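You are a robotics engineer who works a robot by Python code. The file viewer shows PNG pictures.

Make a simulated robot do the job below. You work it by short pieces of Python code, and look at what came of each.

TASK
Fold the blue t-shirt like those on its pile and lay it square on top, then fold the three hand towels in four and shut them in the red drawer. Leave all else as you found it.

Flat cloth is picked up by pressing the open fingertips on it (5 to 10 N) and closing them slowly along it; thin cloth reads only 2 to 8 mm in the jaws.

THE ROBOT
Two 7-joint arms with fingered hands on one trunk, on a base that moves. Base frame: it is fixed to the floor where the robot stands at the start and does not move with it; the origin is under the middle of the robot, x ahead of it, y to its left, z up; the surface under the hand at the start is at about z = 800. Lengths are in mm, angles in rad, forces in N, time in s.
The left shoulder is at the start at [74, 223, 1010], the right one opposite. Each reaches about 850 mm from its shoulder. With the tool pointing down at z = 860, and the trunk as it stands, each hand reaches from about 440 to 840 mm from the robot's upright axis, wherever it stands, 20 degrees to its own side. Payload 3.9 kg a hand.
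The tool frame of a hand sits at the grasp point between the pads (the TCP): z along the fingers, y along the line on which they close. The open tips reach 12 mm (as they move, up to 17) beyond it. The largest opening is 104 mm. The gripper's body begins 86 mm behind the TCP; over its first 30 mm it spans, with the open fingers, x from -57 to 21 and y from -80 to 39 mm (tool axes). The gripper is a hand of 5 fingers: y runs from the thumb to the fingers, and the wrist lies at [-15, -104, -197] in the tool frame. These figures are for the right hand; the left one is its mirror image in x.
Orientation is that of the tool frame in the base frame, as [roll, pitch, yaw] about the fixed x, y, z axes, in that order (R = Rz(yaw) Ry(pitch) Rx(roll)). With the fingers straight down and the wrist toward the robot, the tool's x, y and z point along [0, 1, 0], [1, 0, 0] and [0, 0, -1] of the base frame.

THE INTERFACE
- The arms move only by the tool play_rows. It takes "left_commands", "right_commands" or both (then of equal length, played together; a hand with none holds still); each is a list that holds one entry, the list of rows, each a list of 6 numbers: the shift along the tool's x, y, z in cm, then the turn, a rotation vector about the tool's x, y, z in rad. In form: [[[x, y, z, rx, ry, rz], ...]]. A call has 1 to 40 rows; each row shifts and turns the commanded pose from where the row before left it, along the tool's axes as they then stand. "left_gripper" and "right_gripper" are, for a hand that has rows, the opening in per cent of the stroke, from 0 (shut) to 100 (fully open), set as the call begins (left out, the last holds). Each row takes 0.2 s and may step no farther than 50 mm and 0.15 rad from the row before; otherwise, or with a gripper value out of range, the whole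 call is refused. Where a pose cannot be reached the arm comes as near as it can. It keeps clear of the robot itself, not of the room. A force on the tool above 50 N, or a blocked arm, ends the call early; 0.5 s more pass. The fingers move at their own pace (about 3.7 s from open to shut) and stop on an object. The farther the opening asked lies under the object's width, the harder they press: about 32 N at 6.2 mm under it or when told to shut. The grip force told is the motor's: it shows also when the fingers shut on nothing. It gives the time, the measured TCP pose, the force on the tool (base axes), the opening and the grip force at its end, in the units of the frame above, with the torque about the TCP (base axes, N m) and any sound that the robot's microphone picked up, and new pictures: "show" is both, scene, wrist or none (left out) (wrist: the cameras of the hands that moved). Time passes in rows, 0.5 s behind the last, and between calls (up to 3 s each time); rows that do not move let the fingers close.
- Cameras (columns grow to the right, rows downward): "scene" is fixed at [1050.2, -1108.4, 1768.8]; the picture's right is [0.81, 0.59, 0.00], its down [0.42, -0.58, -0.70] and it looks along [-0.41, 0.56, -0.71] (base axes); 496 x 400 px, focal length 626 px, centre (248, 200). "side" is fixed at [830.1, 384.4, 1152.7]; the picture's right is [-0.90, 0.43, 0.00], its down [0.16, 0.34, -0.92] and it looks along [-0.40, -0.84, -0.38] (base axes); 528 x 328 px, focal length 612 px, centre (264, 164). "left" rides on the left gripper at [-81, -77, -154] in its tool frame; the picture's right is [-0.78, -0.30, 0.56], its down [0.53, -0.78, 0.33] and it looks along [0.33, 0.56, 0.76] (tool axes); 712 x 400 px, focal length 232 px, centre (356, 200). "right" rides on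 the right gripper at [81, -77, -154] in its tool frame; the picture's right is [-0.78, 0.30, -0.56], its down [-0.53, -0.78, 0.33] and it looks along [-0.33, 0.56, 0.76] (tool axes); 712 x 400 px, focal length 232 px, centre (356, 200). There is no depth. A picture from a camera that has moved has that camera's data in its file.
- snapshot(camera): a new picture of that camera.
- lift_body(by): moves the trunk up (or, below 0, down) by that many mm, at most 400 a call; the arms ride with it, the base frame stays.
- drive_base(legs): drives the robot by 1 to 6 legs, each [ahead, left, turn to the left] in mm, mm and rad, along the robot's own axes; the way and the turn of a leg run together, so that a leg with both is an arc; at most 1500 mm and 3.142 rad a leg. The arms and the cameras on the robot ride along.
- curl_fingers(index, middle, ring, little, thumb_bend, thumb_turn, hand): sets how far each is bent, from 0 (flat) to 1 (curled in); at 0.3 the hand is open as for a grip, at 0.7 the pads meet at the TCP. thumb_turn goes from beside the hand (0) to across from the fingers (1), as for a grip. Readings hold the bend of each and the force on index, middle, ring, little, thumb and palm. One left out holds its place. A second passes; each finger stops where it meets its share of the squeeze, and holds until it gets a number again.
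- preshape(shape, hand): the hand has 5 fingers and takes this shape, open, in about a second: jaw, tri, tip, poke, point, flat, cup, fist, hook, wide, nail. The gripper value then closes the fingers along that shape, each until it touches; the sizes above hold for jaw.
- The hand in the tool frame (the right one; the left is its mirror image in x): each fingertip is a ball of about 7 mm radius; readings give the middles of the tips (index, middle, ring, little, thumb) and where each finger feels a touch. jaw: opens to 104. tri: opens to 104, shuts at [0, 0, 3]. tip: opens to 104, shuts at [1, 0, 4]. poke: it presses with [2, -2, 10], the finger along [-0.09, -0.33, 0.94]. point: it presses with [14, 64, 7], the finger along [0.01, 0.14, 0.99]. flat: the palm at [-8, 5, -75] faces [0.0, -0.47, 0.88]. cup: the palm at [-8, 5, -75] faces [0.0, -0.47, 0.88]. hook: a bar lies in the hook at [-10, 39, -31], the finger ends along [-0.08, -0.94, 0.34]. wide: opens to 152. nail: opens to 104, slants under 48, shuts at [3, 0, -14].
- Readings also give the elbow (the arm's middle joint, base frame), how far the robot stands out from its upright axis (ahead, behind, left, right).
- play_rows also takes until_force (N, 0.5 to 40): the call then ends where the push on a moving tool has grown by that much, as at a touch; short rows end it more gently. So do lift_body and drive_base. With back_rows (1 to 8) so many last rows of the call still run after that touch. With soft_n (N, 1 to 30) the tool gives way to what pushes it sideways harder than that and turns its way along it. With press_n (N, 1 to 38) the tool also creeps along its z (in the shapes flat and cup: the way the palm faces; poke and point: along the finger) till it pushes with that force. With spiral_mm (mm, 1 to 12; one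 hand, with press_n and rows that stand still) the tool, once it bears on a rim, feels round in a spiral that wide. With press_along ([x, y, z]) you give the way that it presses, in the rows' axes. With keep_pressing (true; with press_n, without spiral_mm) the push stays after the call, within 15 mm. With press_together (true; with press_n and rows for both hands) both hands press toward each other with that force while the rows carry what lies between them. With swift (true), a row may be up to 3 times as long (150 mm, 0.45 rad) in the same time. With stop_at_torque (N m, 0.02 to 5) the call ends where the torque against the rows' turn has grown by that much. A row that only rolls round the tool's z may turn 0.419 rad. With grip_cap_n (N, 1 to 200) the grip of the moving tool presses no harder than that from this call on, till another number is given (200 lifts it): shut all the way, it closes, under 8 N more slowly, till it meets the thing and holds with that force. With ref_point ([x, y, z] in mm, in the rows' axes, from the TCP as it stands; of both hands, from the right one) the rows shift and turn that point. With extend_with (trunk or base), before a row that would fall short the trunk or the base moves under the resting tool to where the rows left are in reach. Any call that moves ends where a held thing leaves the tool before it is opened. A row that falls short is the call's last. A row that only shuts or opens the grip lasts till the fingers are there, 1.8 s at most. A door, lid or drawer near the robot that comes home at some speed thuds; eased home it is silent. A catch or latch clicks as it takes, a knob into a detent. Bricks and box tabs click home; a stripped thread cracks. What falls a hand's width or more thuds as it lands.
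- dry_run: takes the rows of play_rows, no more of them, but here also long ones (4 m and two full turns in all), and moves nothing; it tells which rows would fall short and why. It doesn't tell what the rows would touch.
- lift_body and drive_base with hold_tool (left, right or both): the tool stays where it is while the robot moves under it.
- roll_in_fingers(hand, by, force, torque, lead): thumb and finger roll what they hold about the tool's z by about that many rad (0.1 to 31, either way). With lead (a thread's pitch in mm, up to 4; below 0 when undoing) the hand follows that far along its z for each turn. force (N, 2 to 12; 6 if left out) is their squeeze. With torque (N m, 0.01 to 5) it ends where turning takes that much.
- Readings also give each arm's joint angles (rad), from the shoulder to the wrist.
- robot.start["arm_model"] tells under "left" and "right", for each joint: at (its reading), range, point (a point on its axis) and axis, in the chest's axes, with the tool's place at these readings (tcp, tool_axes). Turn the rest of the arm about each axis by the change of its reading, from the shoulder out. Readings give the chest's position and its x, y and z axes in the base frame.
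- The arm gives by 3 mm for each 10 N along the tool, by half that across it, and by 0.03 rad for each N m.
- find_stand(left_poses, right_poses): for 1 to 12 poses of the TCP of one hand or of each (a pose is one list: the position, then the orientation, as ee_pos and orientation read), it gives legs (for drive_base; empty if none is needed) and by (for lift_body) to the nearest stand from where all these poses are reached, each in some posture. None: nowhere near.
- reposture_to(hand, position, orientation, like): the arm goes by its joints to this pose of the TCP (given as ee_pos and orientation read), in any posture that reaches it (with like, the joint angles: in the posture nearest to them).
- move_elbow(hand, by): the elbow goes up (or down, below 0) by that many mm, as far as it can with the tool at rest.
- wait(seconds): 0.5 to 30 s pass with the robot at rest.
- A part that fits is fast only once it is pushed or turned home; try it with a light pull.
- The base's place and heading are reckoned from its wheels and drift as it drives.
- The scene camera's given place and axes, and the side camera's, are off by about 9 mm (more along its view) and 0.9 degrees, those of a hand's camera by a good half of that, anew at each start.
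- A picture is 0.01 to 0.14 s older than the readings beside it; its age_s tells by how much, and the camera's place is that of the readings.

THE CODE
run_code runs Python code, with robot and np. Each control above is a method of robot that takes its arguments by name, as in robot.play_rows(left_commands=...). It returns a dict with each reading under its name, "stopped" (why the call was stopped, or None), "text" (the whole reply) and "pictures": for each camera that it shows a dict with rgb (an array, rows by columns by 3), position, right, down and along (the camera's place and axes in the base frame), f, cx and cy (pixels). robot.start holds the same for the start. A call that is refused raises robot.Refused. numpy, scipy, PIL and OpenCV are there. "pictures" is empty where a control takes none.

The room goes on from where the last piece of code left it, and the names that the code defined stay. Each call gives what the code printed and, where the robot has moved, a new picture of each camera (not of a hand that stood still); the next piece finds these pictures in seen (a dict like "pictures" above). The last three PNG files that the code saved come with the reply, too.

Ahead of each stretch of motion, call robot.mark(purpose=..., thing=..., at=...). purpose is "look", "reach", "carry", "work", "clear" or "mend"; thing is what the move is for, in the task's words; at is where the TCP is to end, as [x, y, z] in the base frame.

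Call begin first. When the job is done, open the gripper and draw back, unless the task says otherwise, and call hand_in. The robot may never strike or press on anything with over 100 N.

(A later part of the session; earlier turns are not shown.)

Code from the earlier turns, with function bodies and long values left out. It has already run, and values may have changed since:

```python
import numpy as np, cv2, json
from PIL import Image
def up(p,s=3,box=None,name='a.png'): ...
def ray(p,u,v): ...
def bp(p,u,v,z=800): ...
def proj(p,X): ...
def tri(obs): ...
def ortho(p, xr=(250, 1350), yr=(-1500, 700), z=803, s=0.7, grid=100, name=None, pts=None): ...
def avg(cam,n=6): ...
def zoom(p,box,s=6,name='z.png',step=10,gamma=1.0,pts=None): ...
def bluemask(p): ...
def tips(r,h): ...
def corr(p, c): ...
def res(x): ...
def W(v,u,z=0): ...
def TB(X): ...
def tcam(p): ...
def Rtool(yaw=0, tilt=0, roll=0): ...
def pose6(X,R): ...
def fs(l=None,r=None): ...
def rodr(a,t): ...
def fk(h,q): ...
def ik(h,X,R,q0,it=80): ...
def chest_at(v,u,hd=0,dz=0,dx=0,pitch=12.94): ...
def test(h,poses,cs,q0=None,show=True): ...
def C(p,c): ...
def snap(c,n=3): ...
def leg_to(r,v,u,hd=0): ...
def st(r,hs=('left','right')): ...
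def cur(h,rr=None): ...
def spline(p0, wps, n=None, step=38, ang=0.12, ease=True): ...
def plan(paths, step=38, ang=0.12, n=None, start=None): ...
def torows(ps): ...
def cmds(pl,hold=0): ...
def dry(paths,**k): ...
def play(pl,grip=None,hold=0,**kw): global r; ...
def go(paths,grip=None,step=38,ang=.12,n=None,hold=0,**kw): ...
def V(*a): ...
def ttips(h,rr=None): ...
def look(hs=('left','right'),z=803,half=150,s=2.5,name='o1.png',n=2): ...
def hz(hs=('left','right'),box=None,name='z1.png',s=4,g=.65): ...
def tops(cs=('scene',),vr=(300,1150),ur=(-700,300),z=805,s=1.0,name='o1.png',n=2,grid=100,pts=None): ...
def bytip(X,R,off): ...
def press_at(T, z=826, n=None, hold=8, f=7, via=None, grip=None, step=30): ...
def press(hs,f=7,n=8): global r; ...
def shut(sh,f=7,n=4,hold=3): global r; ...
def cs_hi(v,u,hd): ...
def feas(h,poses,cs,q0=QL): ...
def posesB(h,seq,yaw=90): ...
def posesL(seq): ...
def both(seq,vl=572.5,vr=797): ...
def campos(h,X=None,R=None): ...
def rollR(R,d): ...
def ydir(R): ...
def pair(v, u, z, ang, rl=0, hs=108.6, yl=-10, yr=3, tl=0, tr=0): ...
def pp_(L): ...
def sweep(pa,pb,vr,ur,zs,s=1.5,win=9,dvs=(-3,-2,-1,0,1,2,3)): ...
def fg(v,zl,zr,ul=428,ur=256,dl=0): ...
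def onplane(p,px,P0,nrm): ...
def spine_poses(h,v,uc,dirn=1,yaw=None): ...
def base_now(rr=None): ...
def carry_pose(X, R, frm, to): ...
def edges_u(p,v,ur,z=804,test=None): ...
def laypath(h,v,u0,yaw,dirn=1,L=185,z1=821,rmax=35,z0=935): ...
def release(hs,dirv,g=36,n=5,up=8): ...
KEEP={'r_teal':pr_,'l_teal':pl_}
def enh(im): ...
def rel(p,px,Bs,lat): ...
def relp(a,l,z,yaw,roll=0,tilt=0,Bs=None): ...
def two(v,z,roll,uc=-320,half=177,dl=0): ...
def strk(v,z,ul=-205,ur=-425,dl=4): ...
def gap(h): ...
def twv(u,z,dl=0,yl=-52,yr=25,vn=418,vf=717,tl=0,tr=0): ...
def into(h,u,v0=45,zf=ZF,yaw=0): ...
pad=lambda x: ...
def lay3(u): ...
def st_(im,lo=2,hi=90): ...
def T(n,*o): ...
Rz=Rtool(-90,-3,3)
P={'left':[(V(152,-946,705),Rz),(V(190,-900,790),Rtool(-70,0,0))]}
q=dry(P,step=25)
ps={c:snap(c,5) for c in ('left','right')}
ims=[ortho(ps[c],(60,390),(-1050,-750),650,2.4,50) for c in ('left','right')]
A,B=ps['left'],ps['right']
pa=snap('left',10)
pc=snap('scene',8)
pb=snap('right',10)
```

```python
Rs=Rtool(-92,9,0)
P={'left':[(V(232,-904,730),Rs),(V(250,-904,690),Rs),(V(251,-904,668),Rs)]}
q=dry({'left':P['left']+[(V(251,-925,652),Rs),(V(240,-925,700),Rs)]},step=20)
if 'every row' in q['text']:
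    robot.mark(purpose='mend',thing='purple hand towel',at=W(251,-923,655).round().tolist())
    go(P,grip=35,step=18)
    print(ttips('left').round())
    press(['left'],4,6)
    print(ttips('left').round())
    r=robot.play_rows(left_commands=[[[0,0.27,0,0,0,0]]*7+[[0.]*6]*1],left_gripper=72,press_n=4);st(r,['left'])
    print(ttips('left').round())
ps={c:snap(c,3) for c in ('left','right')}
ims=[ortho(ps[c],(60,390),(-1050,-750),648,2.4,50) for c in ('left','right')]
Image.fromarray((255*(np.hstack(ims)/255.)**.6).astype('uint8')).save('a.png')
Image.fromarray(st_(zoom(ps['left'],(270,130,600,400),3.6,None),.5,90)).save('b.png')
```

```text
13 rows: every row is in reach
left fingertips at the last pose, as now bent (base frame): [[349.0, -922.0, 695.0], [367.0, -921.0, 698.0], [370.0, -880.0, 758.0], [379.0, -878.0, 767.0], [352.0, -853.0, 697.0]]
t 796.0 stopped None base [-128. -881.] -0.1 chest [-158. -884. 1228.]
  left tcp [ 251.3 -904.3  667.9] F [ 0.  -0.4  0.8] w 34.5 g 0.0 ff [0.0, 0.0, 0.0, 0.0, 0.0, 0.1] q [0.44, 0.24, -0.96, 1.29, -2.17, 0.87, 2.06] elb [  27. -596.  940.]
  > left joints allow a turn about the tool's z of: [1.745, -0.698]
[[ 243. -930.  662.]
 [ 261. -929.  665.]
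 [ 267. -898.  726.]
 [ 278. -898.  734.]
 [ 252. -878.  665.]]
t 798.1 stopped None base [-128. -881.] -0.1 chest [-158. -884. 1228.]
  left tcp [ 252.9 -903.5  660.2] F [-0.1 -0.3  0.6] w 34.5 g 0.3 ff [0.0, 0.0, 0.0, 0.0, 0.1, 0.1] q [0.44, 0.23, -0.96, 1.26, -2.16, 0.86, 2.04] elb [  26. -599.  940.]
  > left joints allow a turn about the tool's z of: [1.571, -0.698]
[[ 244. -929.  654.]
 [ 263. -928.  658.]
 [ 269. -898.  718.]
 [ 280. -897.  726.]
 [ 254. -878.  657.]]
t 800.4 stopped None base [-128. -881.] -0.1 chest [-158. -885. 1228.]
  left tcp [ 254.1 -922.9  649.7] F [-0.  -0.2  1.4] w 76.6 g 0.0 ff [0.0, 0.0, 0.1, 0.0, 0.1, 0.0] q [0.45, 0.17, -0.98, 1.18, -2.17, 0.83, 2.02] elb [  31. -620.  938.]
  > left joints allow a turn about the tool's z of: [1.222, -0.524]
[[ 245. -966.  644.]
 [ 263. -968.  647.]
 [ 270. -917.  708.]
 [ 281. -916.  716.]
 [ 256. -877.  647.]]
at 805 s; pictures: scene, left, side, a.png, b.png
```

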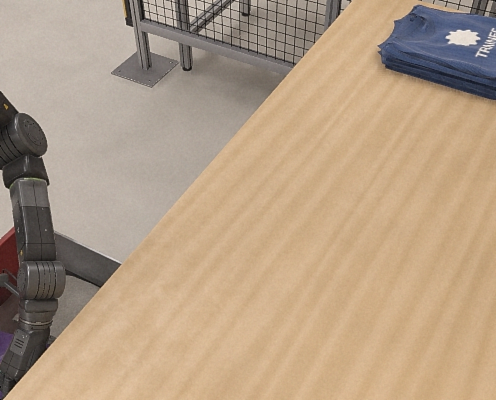

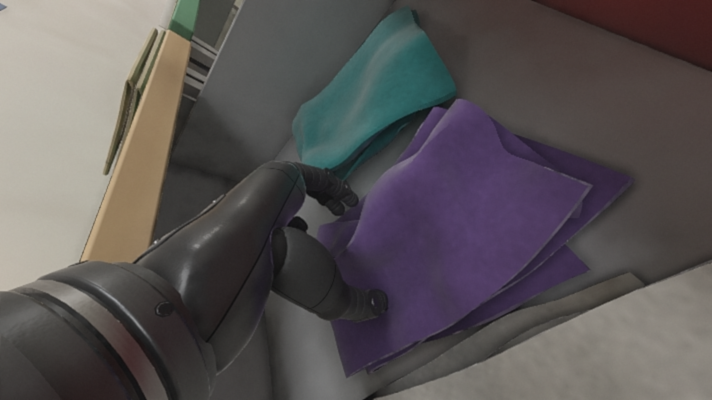

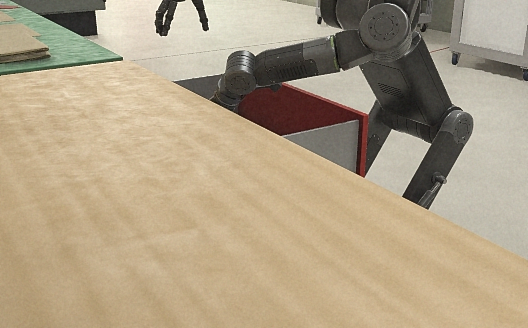

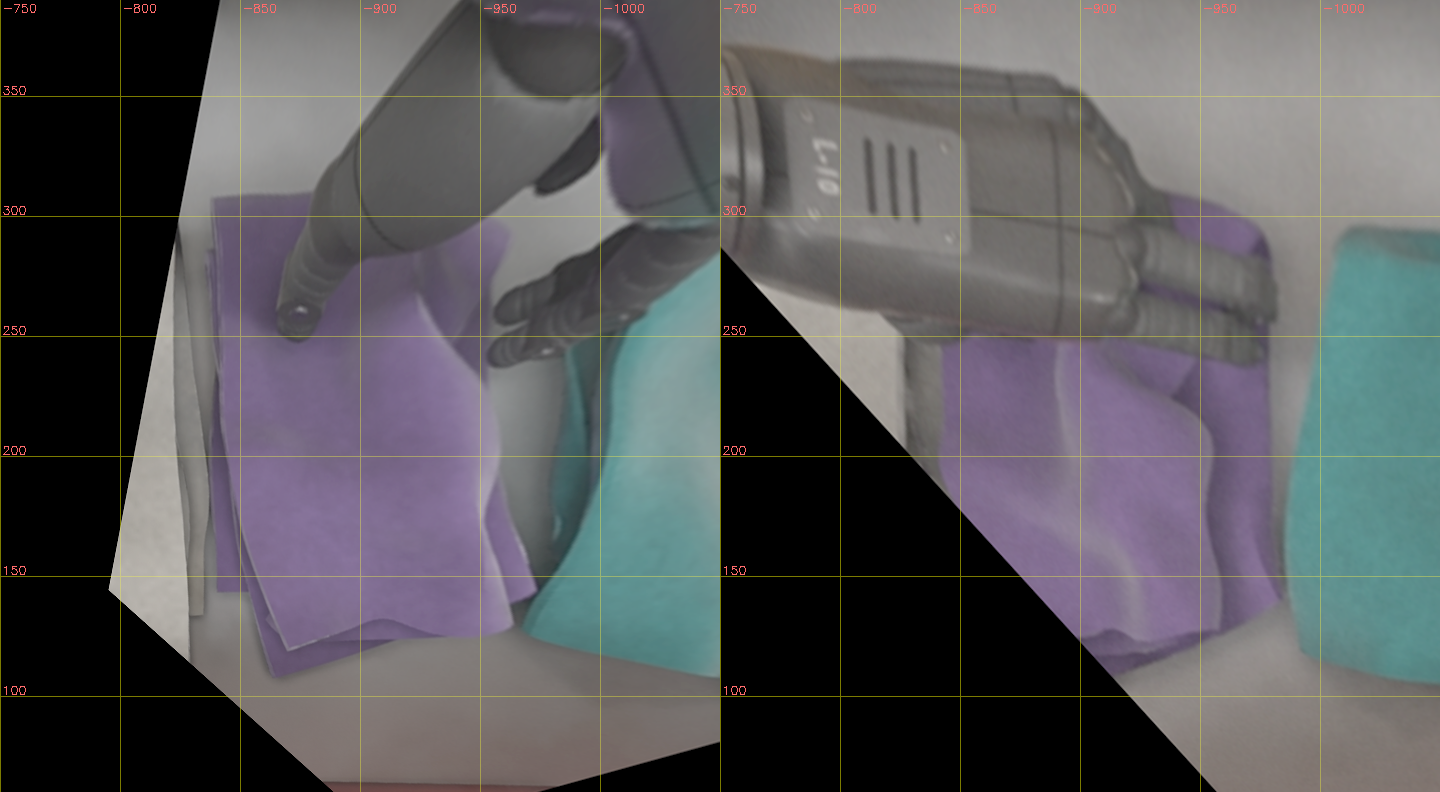

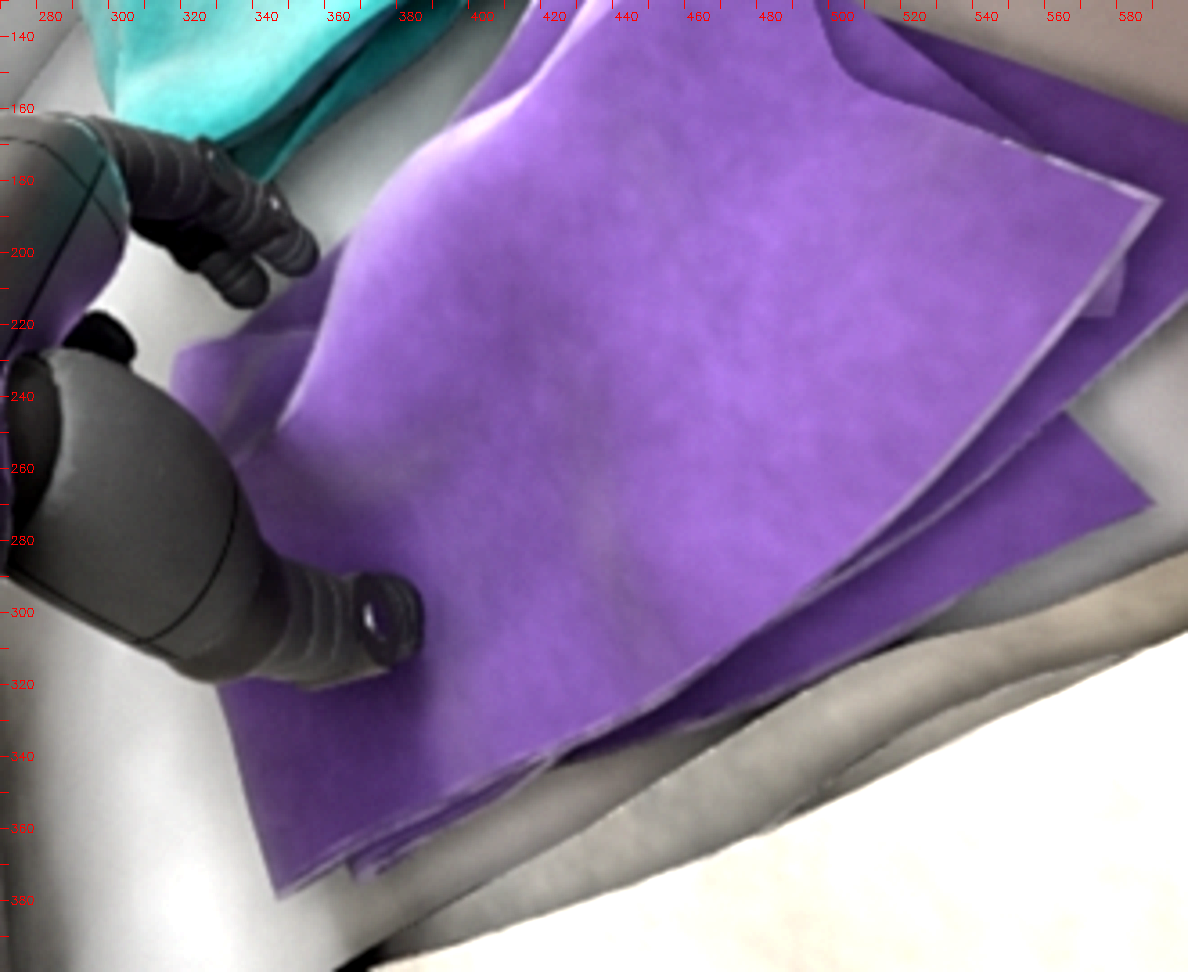

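```python
robot.mark(purpose='mend',thing='purple hand towel',at=W(253,-923,647).round().tolist())
go({'left':[(V(253,-922,682),Rs)]},n=3)
go({'left':[(V(253,-912,686),Rs),(V(253,-903,682),Rs)]},grip=35,n=7)
go({'left':[(V(253,-903,649),Rs)]},n=4)
press(['left'],5,5)
print(ttips('left').round())
ps={c:snap(c,2) for c in ('left','right')}
ims=[ortho(ps[c],(60,390),(-1050,-750),645,2.4,50,pts=list(ttips('left')[[0,1,4]])) for c in ('left','right')]
Image.fromarray((255*(np.hstack(ims)/255.)**.6).astype('uint8')).save('a.png')
```

```text
t 807.0 stopped None base [-128. -881.] -0.1 chest [-158. -884. 1228.]
  left tcp [ 252.8 -921.3  682.3] F [ 0.1 -0.6  0.3] w 74.5 g 0.1 ff [0.0, 0.1, 0.0, 0.1, 0.1, 0.1] q [0.45, 0.22, -0.97, 1.31, -2.2, 0.9, 2.1] elb [  30. -605.  941.]
  > left joints allow a turn about the tool's z of: [1.745, -0.524]
t 809.0 stopped None base [-128. -881.] -0.1 chest [-158. -884. 1228.]
  left tcp [ 252.6 -903.6  682. ] F [ 0.2 -0.5  0.6] w 33.4 g 0.0 ff [0.0, 0.0, 0.1, 0.1, 0.0, 0.0] q [0.44, 0.26, -0.95, 1.35, -2.18, 0.9, 2.09] elb [  26. -591.  941.]
  > left joints allow a turn about the tool's z of: [4.712, -0.698]
t 810.7 stopped None base [-128. -881.] -0.1 chest [-159. -884. 1228.]
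  left tcp [ 253.1 -902.9  649.9] F [-0.4  0.3  3.6] w 35.2 g 0.1 ff [0.0, 0.0, 0.0, 0.1, 0.0, 0.0] q [0.44, 0.22, -0.96, 1.21, -2.13, 0.84, 1.99] elb [  26. -604.  938.]
  > left joints allow a turn about the tool's z of: [1.396, -0.698]
t 812.6 stopped None base [-128. -881.] -0.1 chest [-159. -884. 1228.]
  left tcp [ 253.3 -903.1  649.3] F [-0.3  0.3  4.1] w 39.1 g 8.0 ff [0.0, 0.1, 0.0, 0.0, 0.0, 0.0] q [0.44, 0.22, -0.96, 1.2, -2.13, 0.84, 1.98] elb [  25. -605.  938.]
  > left joints allow a turn about the tool's z of: [1.396, -0.698]
[[ 244. -928.  644.]
 [ 262. -929.  648.]
 [ 269. -897.  707.]
 [ 279. -896.  716.]
 [ 255. -876.  647.]]
at 816 s; pictures: scene, left, side, a.png
```

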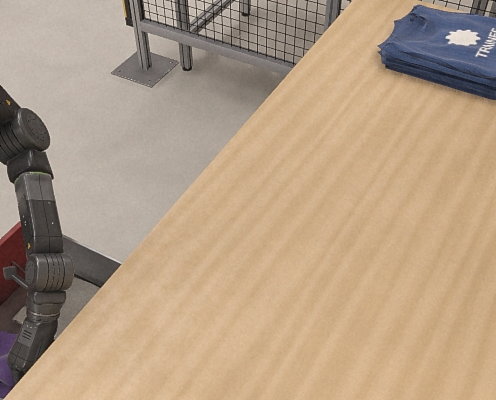

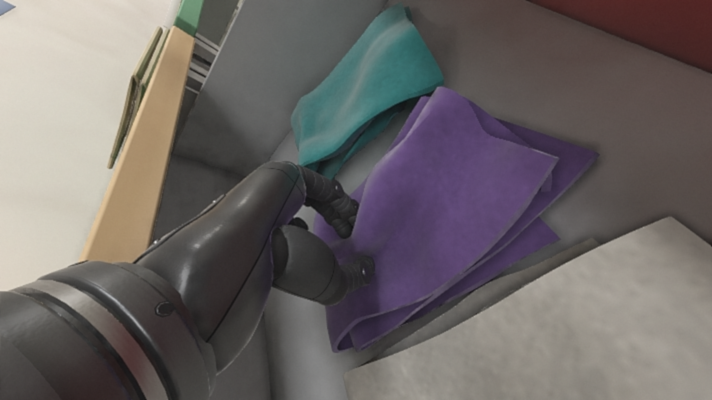

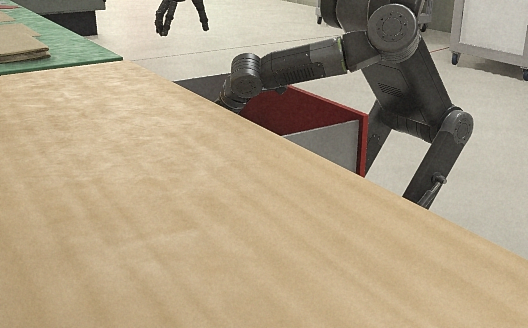

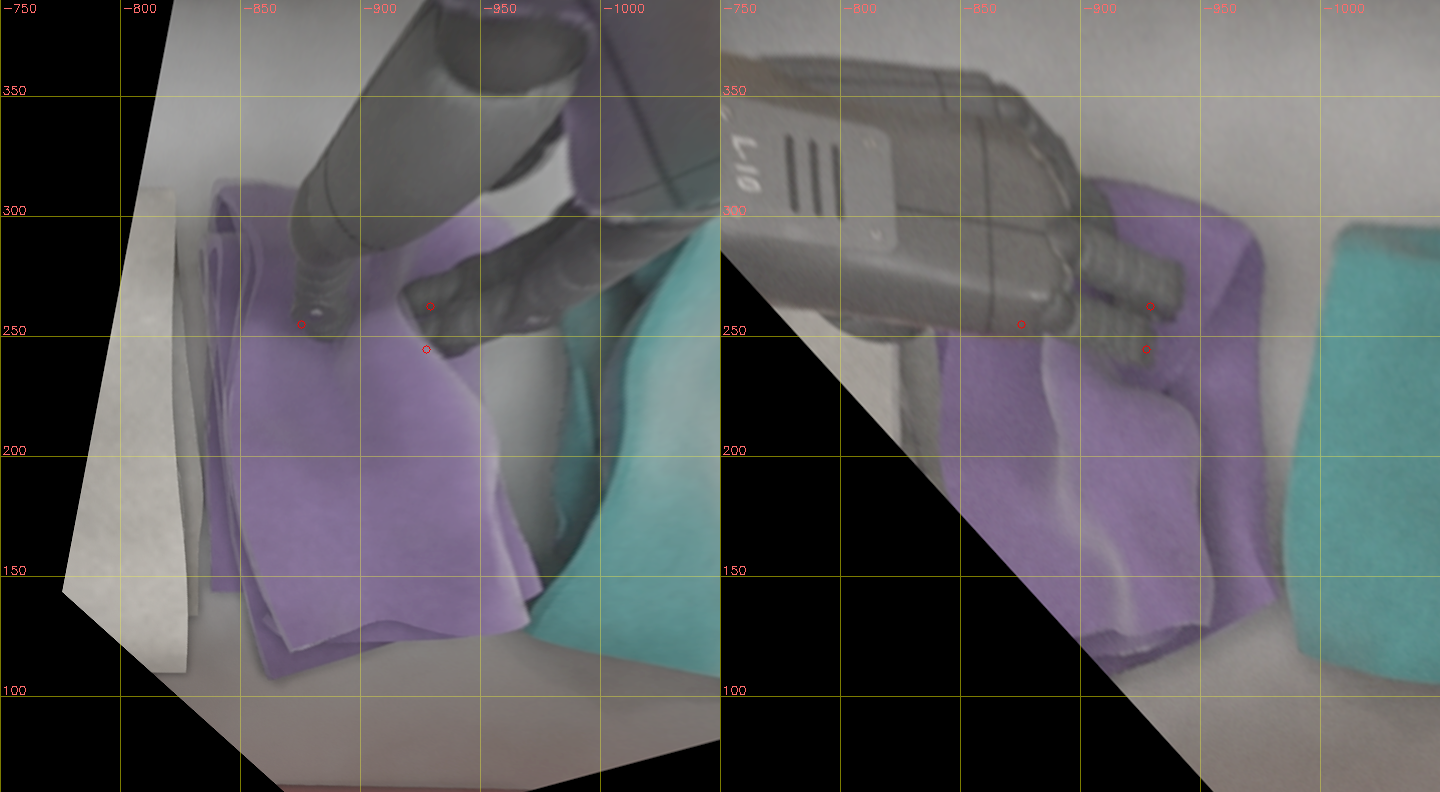

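```python
r=robot.play_rows(left_commands=[[[0,0.27,0,0,0,0]]*7+[[0.]*6]*1],left_gripper=72,press_n=6);st(r,['left'])
print(ttips('left').round())
ps={c:snap(c,3) for c in ('left','right')}
ims=[ortho(ps[c],(60,390),(-1050,-750),648,2.4,50) for c in ('left','right')]
Image.fromarray((255*(np.hstack(ims)/255.)**.6).astype('uint8')).save('a.png')
Image.fromarray(st_(zoom(ps['left'],(270,70,650,400),3.2,None),.5,90)).save('b.png')
```

```text
t 819.7 stopped None base [-128. -881.] -0.1 chest [-159. -885. 1228.]
  left tcp [ 253.3 -922.1  647.5] F [ 0.1 -0.7  4.3] w 42.6 g 1.4 ff [0.0, 0.0, 0.1, 0.0, 0.0, 0.1] q [0.44, 0.17, -0.96, 1.17, -2.16, 0.82, 2.0] elb [  29. -619.  937.]
  > left joints allow a turn about the tool's z of: [1.222, -0.524]
[[ 246. -950.  642.]
 [ 262. -951.  647.]
 [ 268. -916.  714.]
 [ 279. -916.  720.]
 [ 254. -896.  645.]]
at 824 s; pictures: scene, left, side, a.png, b.png
```

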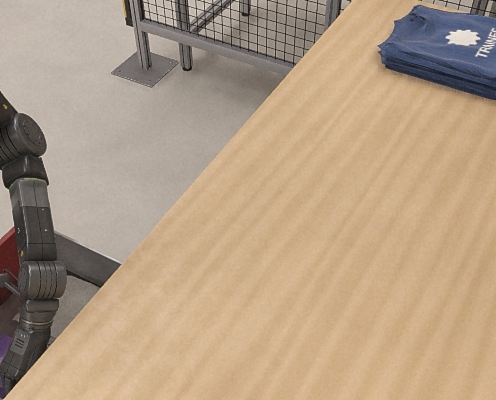

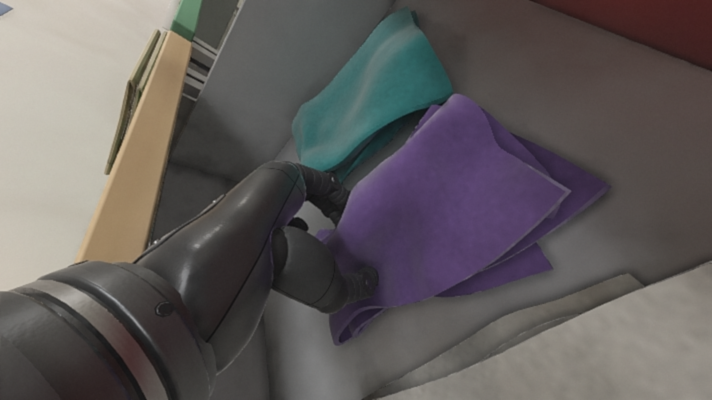

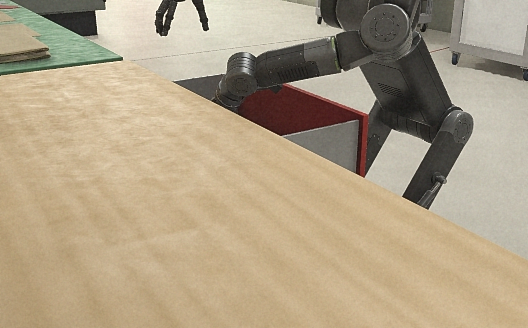

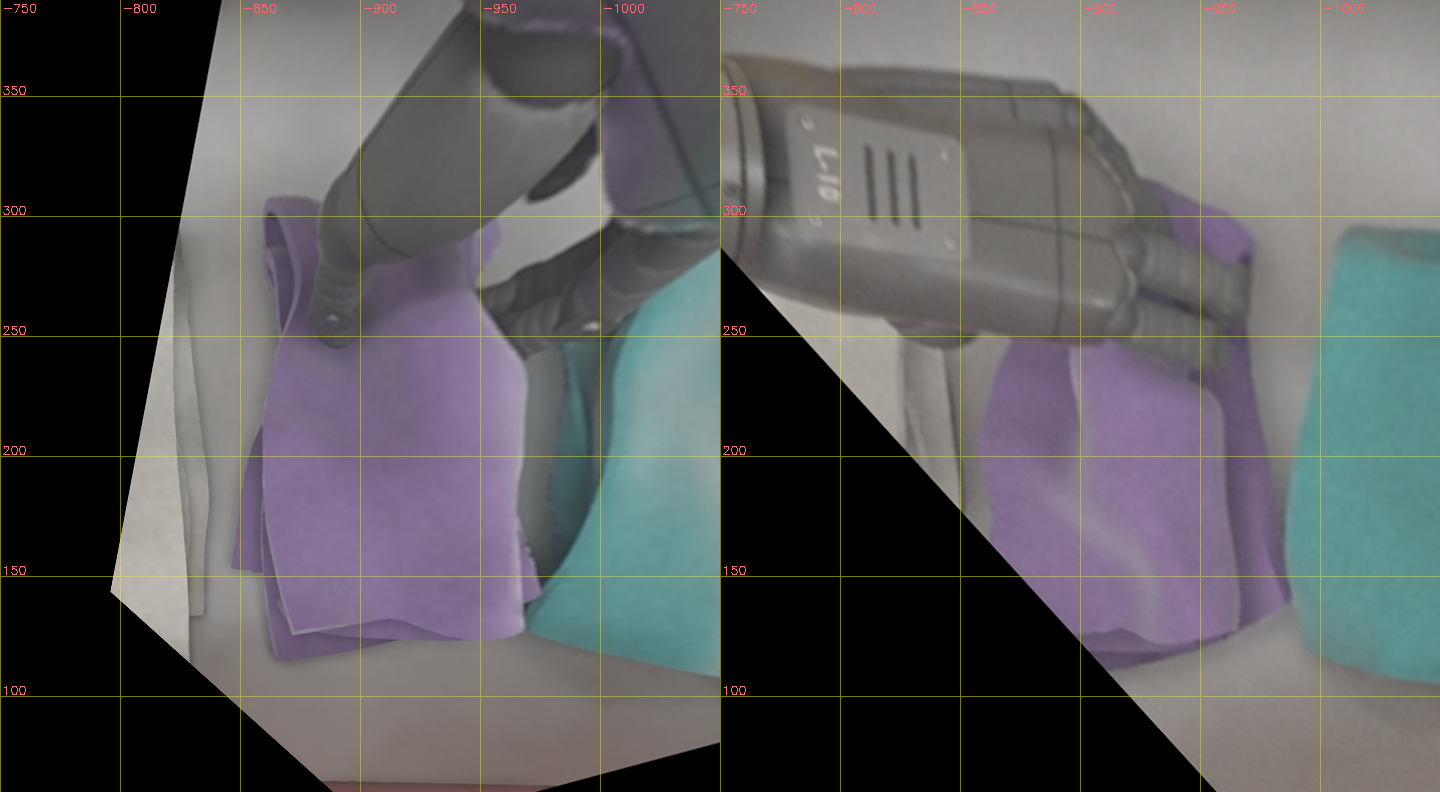

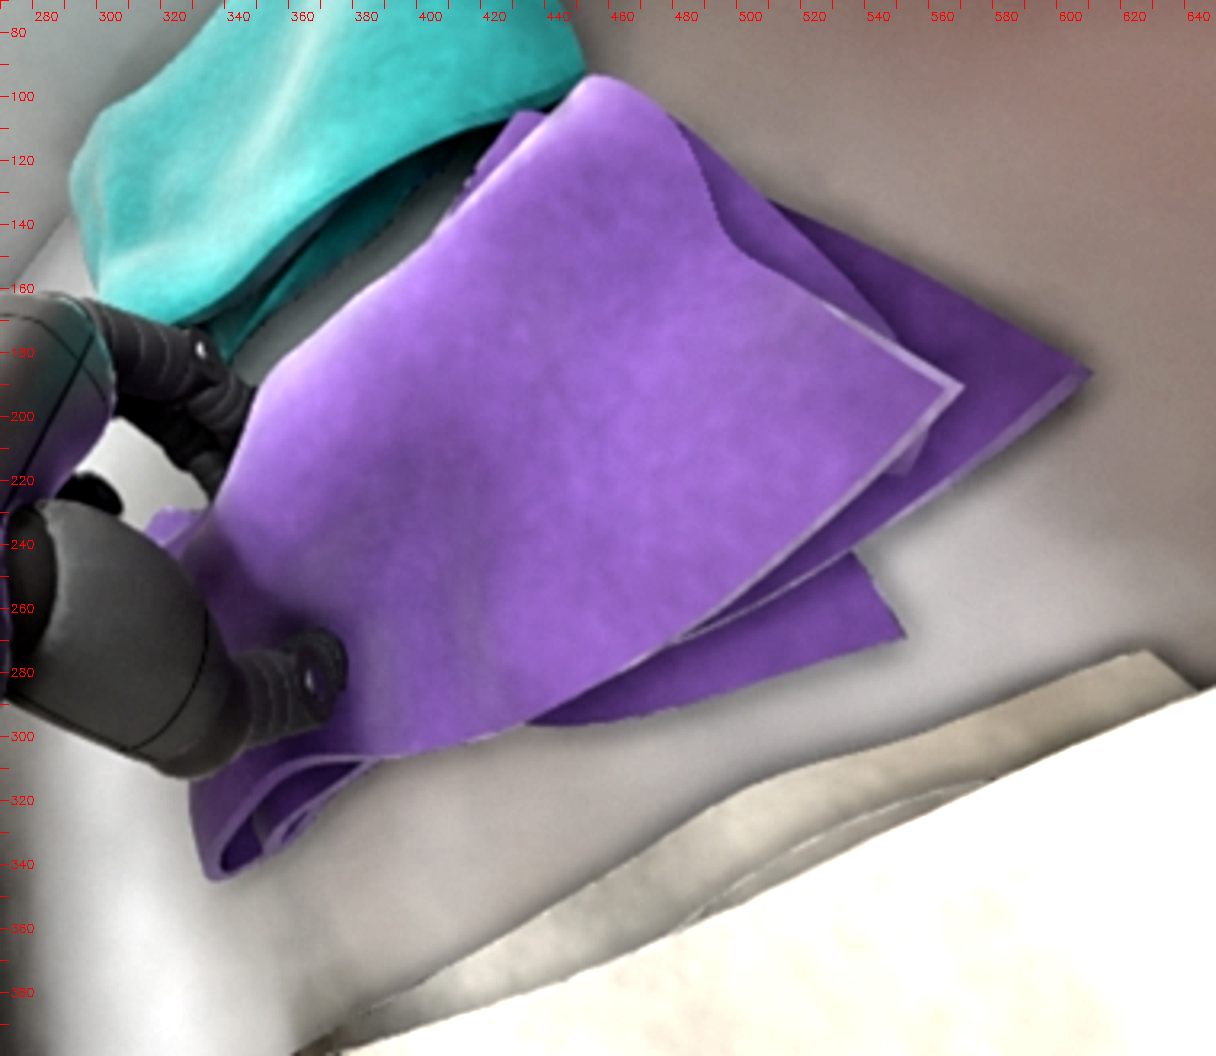

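```python
robot.mark(purpose='mend',thing='purple hand towel',at=W(254,-894,653).round().tolist())
X,R=cur('left');tt=ttips('left')[4]
off=R.T@(W(*tt)-W(*X))
Rt=Rtool(-92,9,-16)
def at_thumb(p,R): return (TB(W(*p)-R@off),R)
P={'left':[at_thumb(tt+V(0,0,-.5),Rt)]}
q=dry({'left':P['left']+[at_thumb(tt+V(0,27,-.5),Rt),at_thumb(tt+V(-20,27,70),Rs)]},step=10)
if 'every row' in q['text']:
    go(P,grip=41,n=4)
    print(ttips('left').round())
    go({'left':[at_thumb(tt+V(0,27,-.5),Rt)]},n=5)
    print(ttips('left').round())
    X2=cur('left')[0]
    robot.mark(purpose='clear',thing='purple hand towel',at=W(215,-890,760).round().tolist())
    go({'left':[(X2+V(0,0,35),Rt),(V(215,-890,760),Rtool(-85,5,-5))]},step=25)
ps={c:snap(c,4) for c in ('left','right')}
ims=[ortho(ps[c],(60,390),(-1050,-750),648,2.4,50) for c in ('left','right')]
Image.fromarray((255*(np.hstack(ims)/255.)**.6).astype('uint8')).save('a.png')
Image.fromarray(st_(zoom(ps['left'],(300,130,560,380),4.2,None),.5,90)).save('b.png')
Image.fromarray(st_(zoom(ps['right'],(0,60,220,290),4.6,None),.5,90)).save('c.png')
```

```text
14 rows: every row is in reach
left fingertips at the last pose, as now bent (base frame): [[337.0, -887.0, 711.0], [355.0, -887.0, 714.0], [358.0, -851.0, 776.0], [368.0, -849.0, 784.0], [341.0, -832.0, 715.0]]
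t 827.1 stopped None base [-128. -881.] -0.1 chest [-159. -884. 1228.]
  left tcp [ 252.  -920.1  653.8] F [ 0.4 -0.1  5.3] w 42.8 g 0.0 ff [0.0, 0.0, 0.1, 0.1, 0.0, 0.1] q [0.39, 0.2, -0.83, 1.09, -1.72, 0.82, 1.52] elb [  14. -610.  932.]
  > left joints allow a turn about the tool's z of: [4.363, -1.047]
[[ 242. -947.  656.]
 [ 258. -948.  659.]
 [ 270. -899.  708.]
 [ 279. -896.  716.]
 [ 255. -894.  643.]]
t 828.9 stopped None base [-128. -881.] -0.1 chest [-159. -884. 1228.]
  left tcp [ 252.3 -894.1  654.5] F [ 0.7 -1.9  5.3] w 41.9 g 0.1 ff [0.0, 0.0, 0.1, 0.1, 0.0, 0.0] q [0.37, 0.25, -0.81, 1.11, -1.66, 0.84, 1.48] elb [   9. -592.  933.]
  > left joints allow a turn about the tool's z of: [4.189, -1.222]
[[ 242. -921.  657.]
 [ 259. -922.  660.]
 [ 270. -873.  709.]
 [ 280. -869.  716.]
 [ 255. -868.  644.]]
t 830.9 stopped None base [-128. -881.] -0.1 chest [-159. -884. 1228.]
  left tcp [ 214.6 -888.9  758.1] F [ 0.2 -0.7  0.1] w 42.6 g 0.1 ff [0.1, 0.1, 0.0, 0.2, 0.1, 0.0] q [0.37, 0.42, -0.9, 1.72, -2.19, 0.99, 2.39] elb [   2. -541.  947.]
  > left joints allow a turn about the tool's z of: [4.887, -0.698]
at 837 s; pictures: scene, left, side, a.png, b.png, c.png
```

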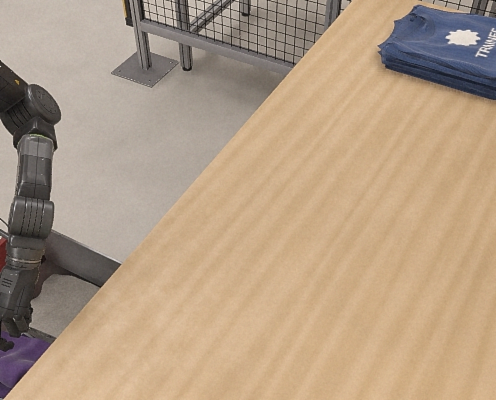

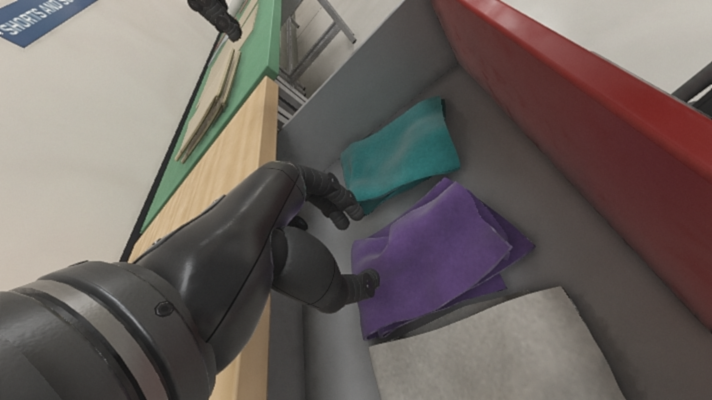

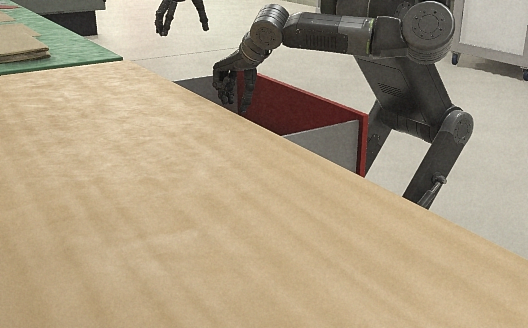

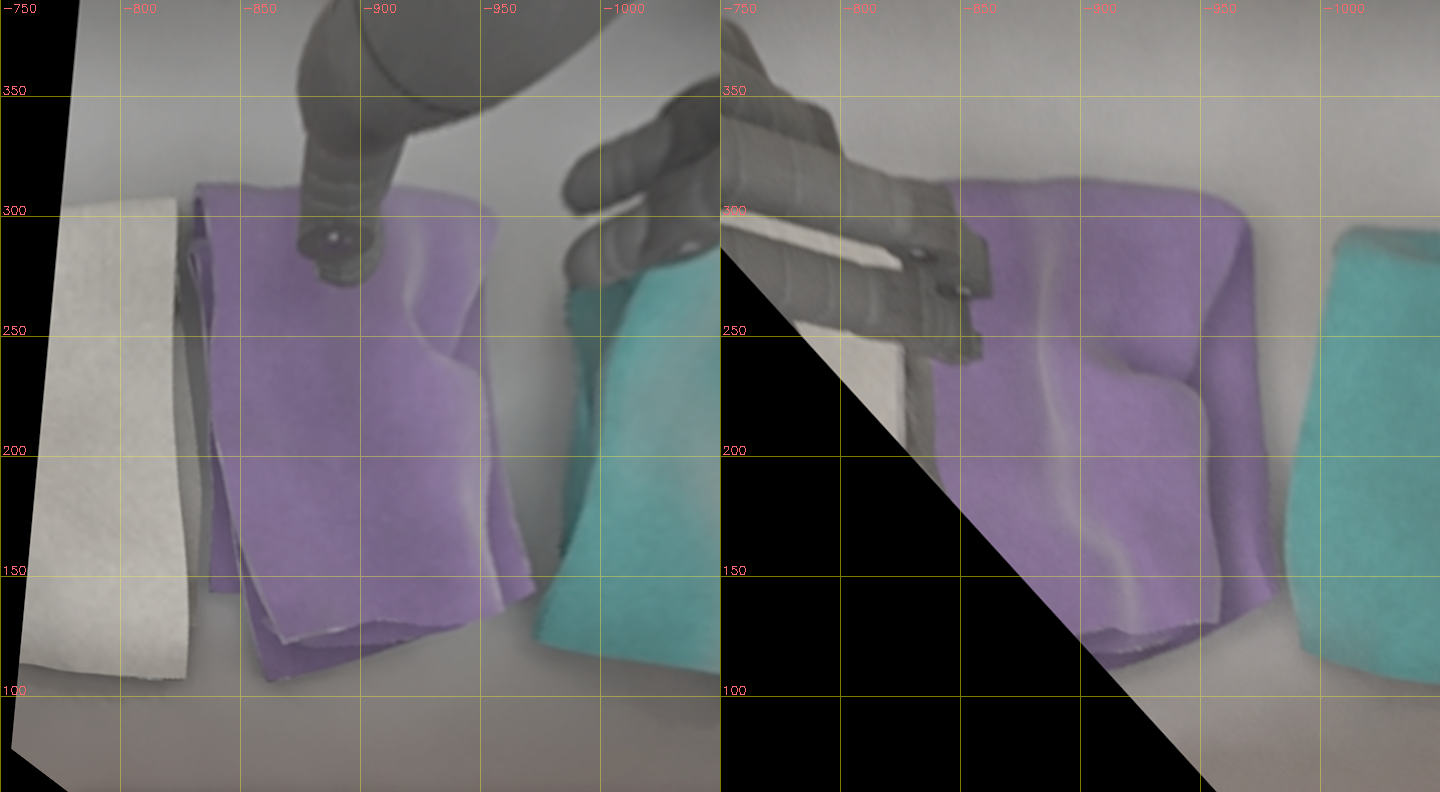

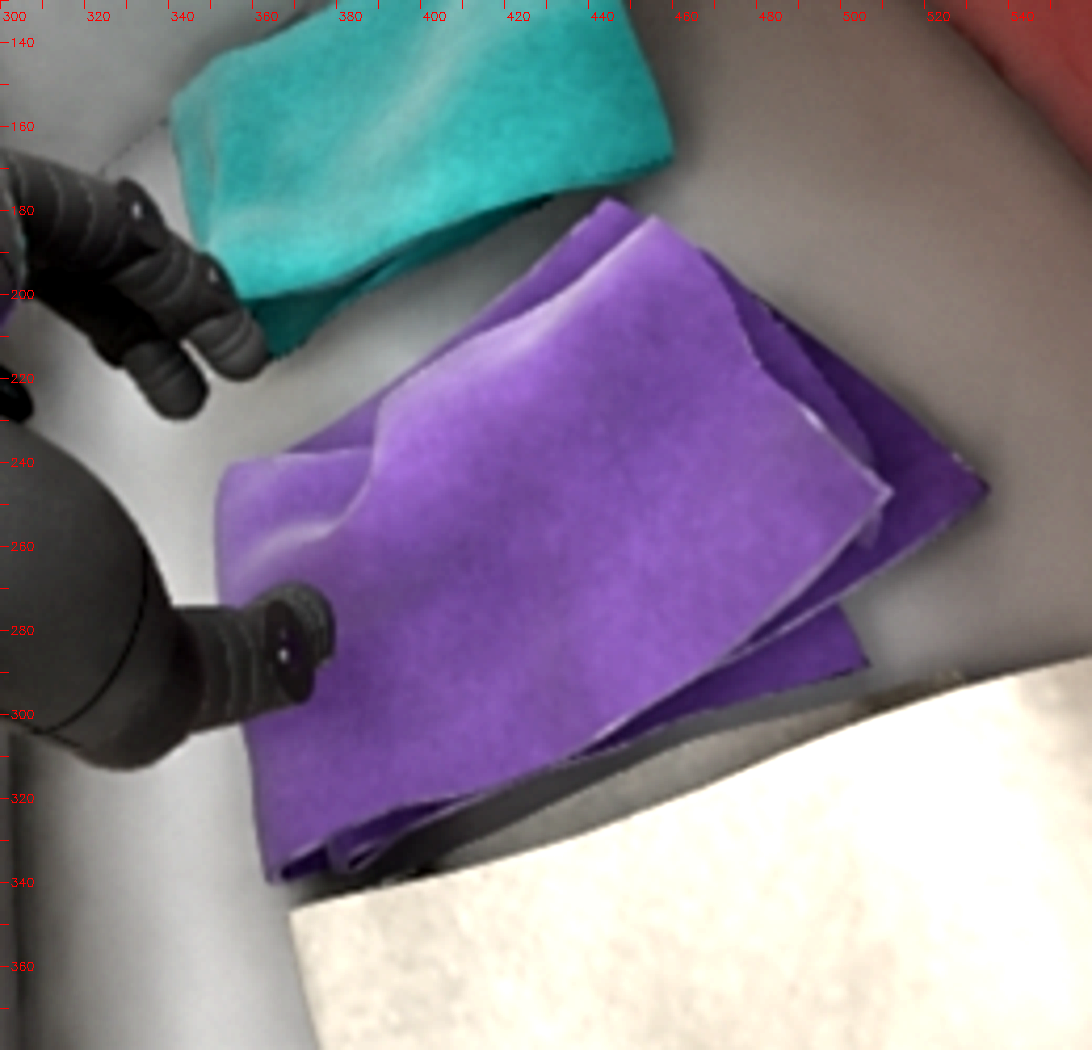

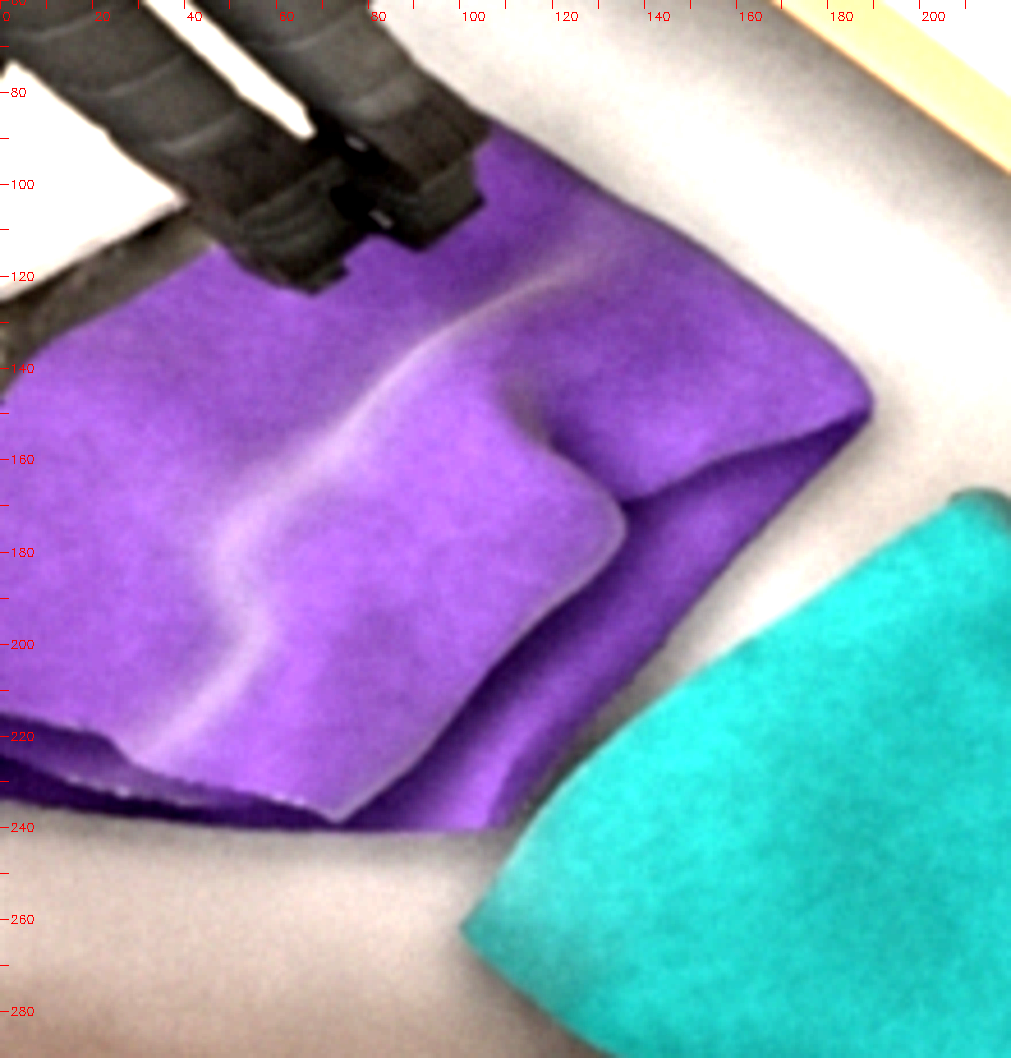

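```python
A,B=ps['left'],ps['right']
T('crease entry',(A,388,236),(B,135,169))
T('edge mid',(A,371,238),(B,154,160))
T('far right',(A,353,241),(B,190,149))
T('near right top',(A,455,182),(B,73,238))
T('lower right',(A,445,177),(B,108,241))
T('bulge far',(A,391,225),(B,135,177))
T('valley',(A,380,254),(B,112,150))
for z in (635,645,655):
    print(z,[bp(B,*px,z).round().tolist() for px in [(140,197),(160,178),(175,163)]],[bp(A,*px,z).round().tolist() for px in [(380,228),(370,235)]])
```

```text
crease entry [ 237. -940.  645.] [array([ 3.6, -2. ]), array([ 1.9, -3.6])]
edge mid [ 261. -948.  649.] [array([ 3.9, -2.2]), array([ 1.8, -4.1])]
far right [ 306. -966.  637.] [array([ 1.4, -0.7]), array([ 0.5, -1.5])]
near right top [ 133. -958.  651.] [array([ 2.1, -1.2]), array([ 2.1, -2.1])]
lower right [ 143. -980.  638.] [array([ 0.8, -0.5]), array([ 0.7, -0.8])]
bulge far [ 226. -950.  650.] [array([ 3.4, -1.9]), array([ 1.9, -3.5])]
valley [ 242. -914.  664.] [array([ 6. , -3.5]), array([ 2.7, -6.1])]
635 [[205.0, -968.0, 635.0], [241.0, -967.0, 635.0], [271.0, -966.0, 635.0]] [[257.0, -963.0, 635.0], [277.0, -961.0, 635.0]]
645 [[203.0, -971.0, 645.0], [237.0, -970.0, 645.0], [267.0, -969.0, 645.0]] [[252.0, -957.0, 645.0], [271.0, -955.0, 645.0]]
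655 [[200.0, -974.0, 655.0], [234.0, -974.0, 655.0], [263.0, -973.0, 655.0]] [[246.0, -951.0, 655.0], [265.0, -949.0, 655.0]]
at 837 s; pictures: none, as the robot has not moved
```

```python
Re=Rtool(-96,5,12)
P={'left':[(V(248,-938,705),Re),(V(253,-943,675),Re),(V(253,-943,653),Re)]}
q=dry({'left':P['left']+[(V(254,-931,655),Re),(V(245,-945,690),Re),(V(235,-960,720),Re)]},step=20)
if 'every row' in q['text']:
    robot.mark(purpose='mend',thing='purple hand towel',at=W(254,-931,655).round().tolist())
    go(P,grip=28,step=18)
    print(ttips('left').round())
    go({'left':[(V(254,-932,655),Re)]},grip=0,n=5,hold=3)
    print(gap('left'),ttips('left').round())
ps={c:snap(c,2) for c in ('left','right')}
Image.fromarray(st_(zoom(ps['left'],(270,100,600,380),3.5,None),.5,90)).save('b.png')
Image.fromarray(st_(zoom(ps['right'],(0,60,220,290),4.6,None),.5,90)).save('c.png')
```

```text
13 rows: every row is in reach
left fingertips at the last pose, as now bent (base frame): [[347.0, -950.0, 710.0], [364.0, -950.0, 711.0], [374.0, -927.0, 778.0], [385.0, -928.0, 786.0], [353.0, -894.0, 723.0]]
t 841.4 stopped None base [-128. -881.] -0.1 chest [-158. -885. 1228.]
  left tcp [ 253.5 -942.6  652.9] F [-0.7 -0.2  0.8] w 26.7 g 0.0 ff [0.1, 0.0, 0.1, 0.0, 0.1, 0.0] q [0.57, 0.04, -1.08, 1.06, -2.32, 1.0, 2.2] elb [  63. -664.  954.]
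  > left joints allow a turn about the tool's z of: [0.698, -0.524]
[[ 244. -961.  644.]
 [ 261. -964.  645.]
 [ 273. -950.  710.]
 [ 284. -952.  718.]
 [ 256. -920.  654.]]
t 843.9 stopped None base [-128. -881.] -0.1 chest [-158. -885. 1228.]
  left tcp [ 254.3 -932.1  655.2] F [-0.7 -0.3  0.6] w 0.0 g 31.8 ff [0.0, 0.1, 0.0, 0.0, 0.0, 0.0] q [0.56, 0.08, -1.07, 1.1, -2.31, 1.0, 2.2] elb [  61. -653.  953.]
  > left joints allow a turn about the tool's z of: [0.698, -0.524]
(np.float64(-3.9), np.float64(1.0)) [[ 247. -929.  653.]
 [ 264. -935.  652.]
 [ 273. -939.  717.]
 [ 284. -941.  723.]
 [ 255. -934.  653.]]
at 847 s; pictures: scene, left, side, b.png, c.png
```

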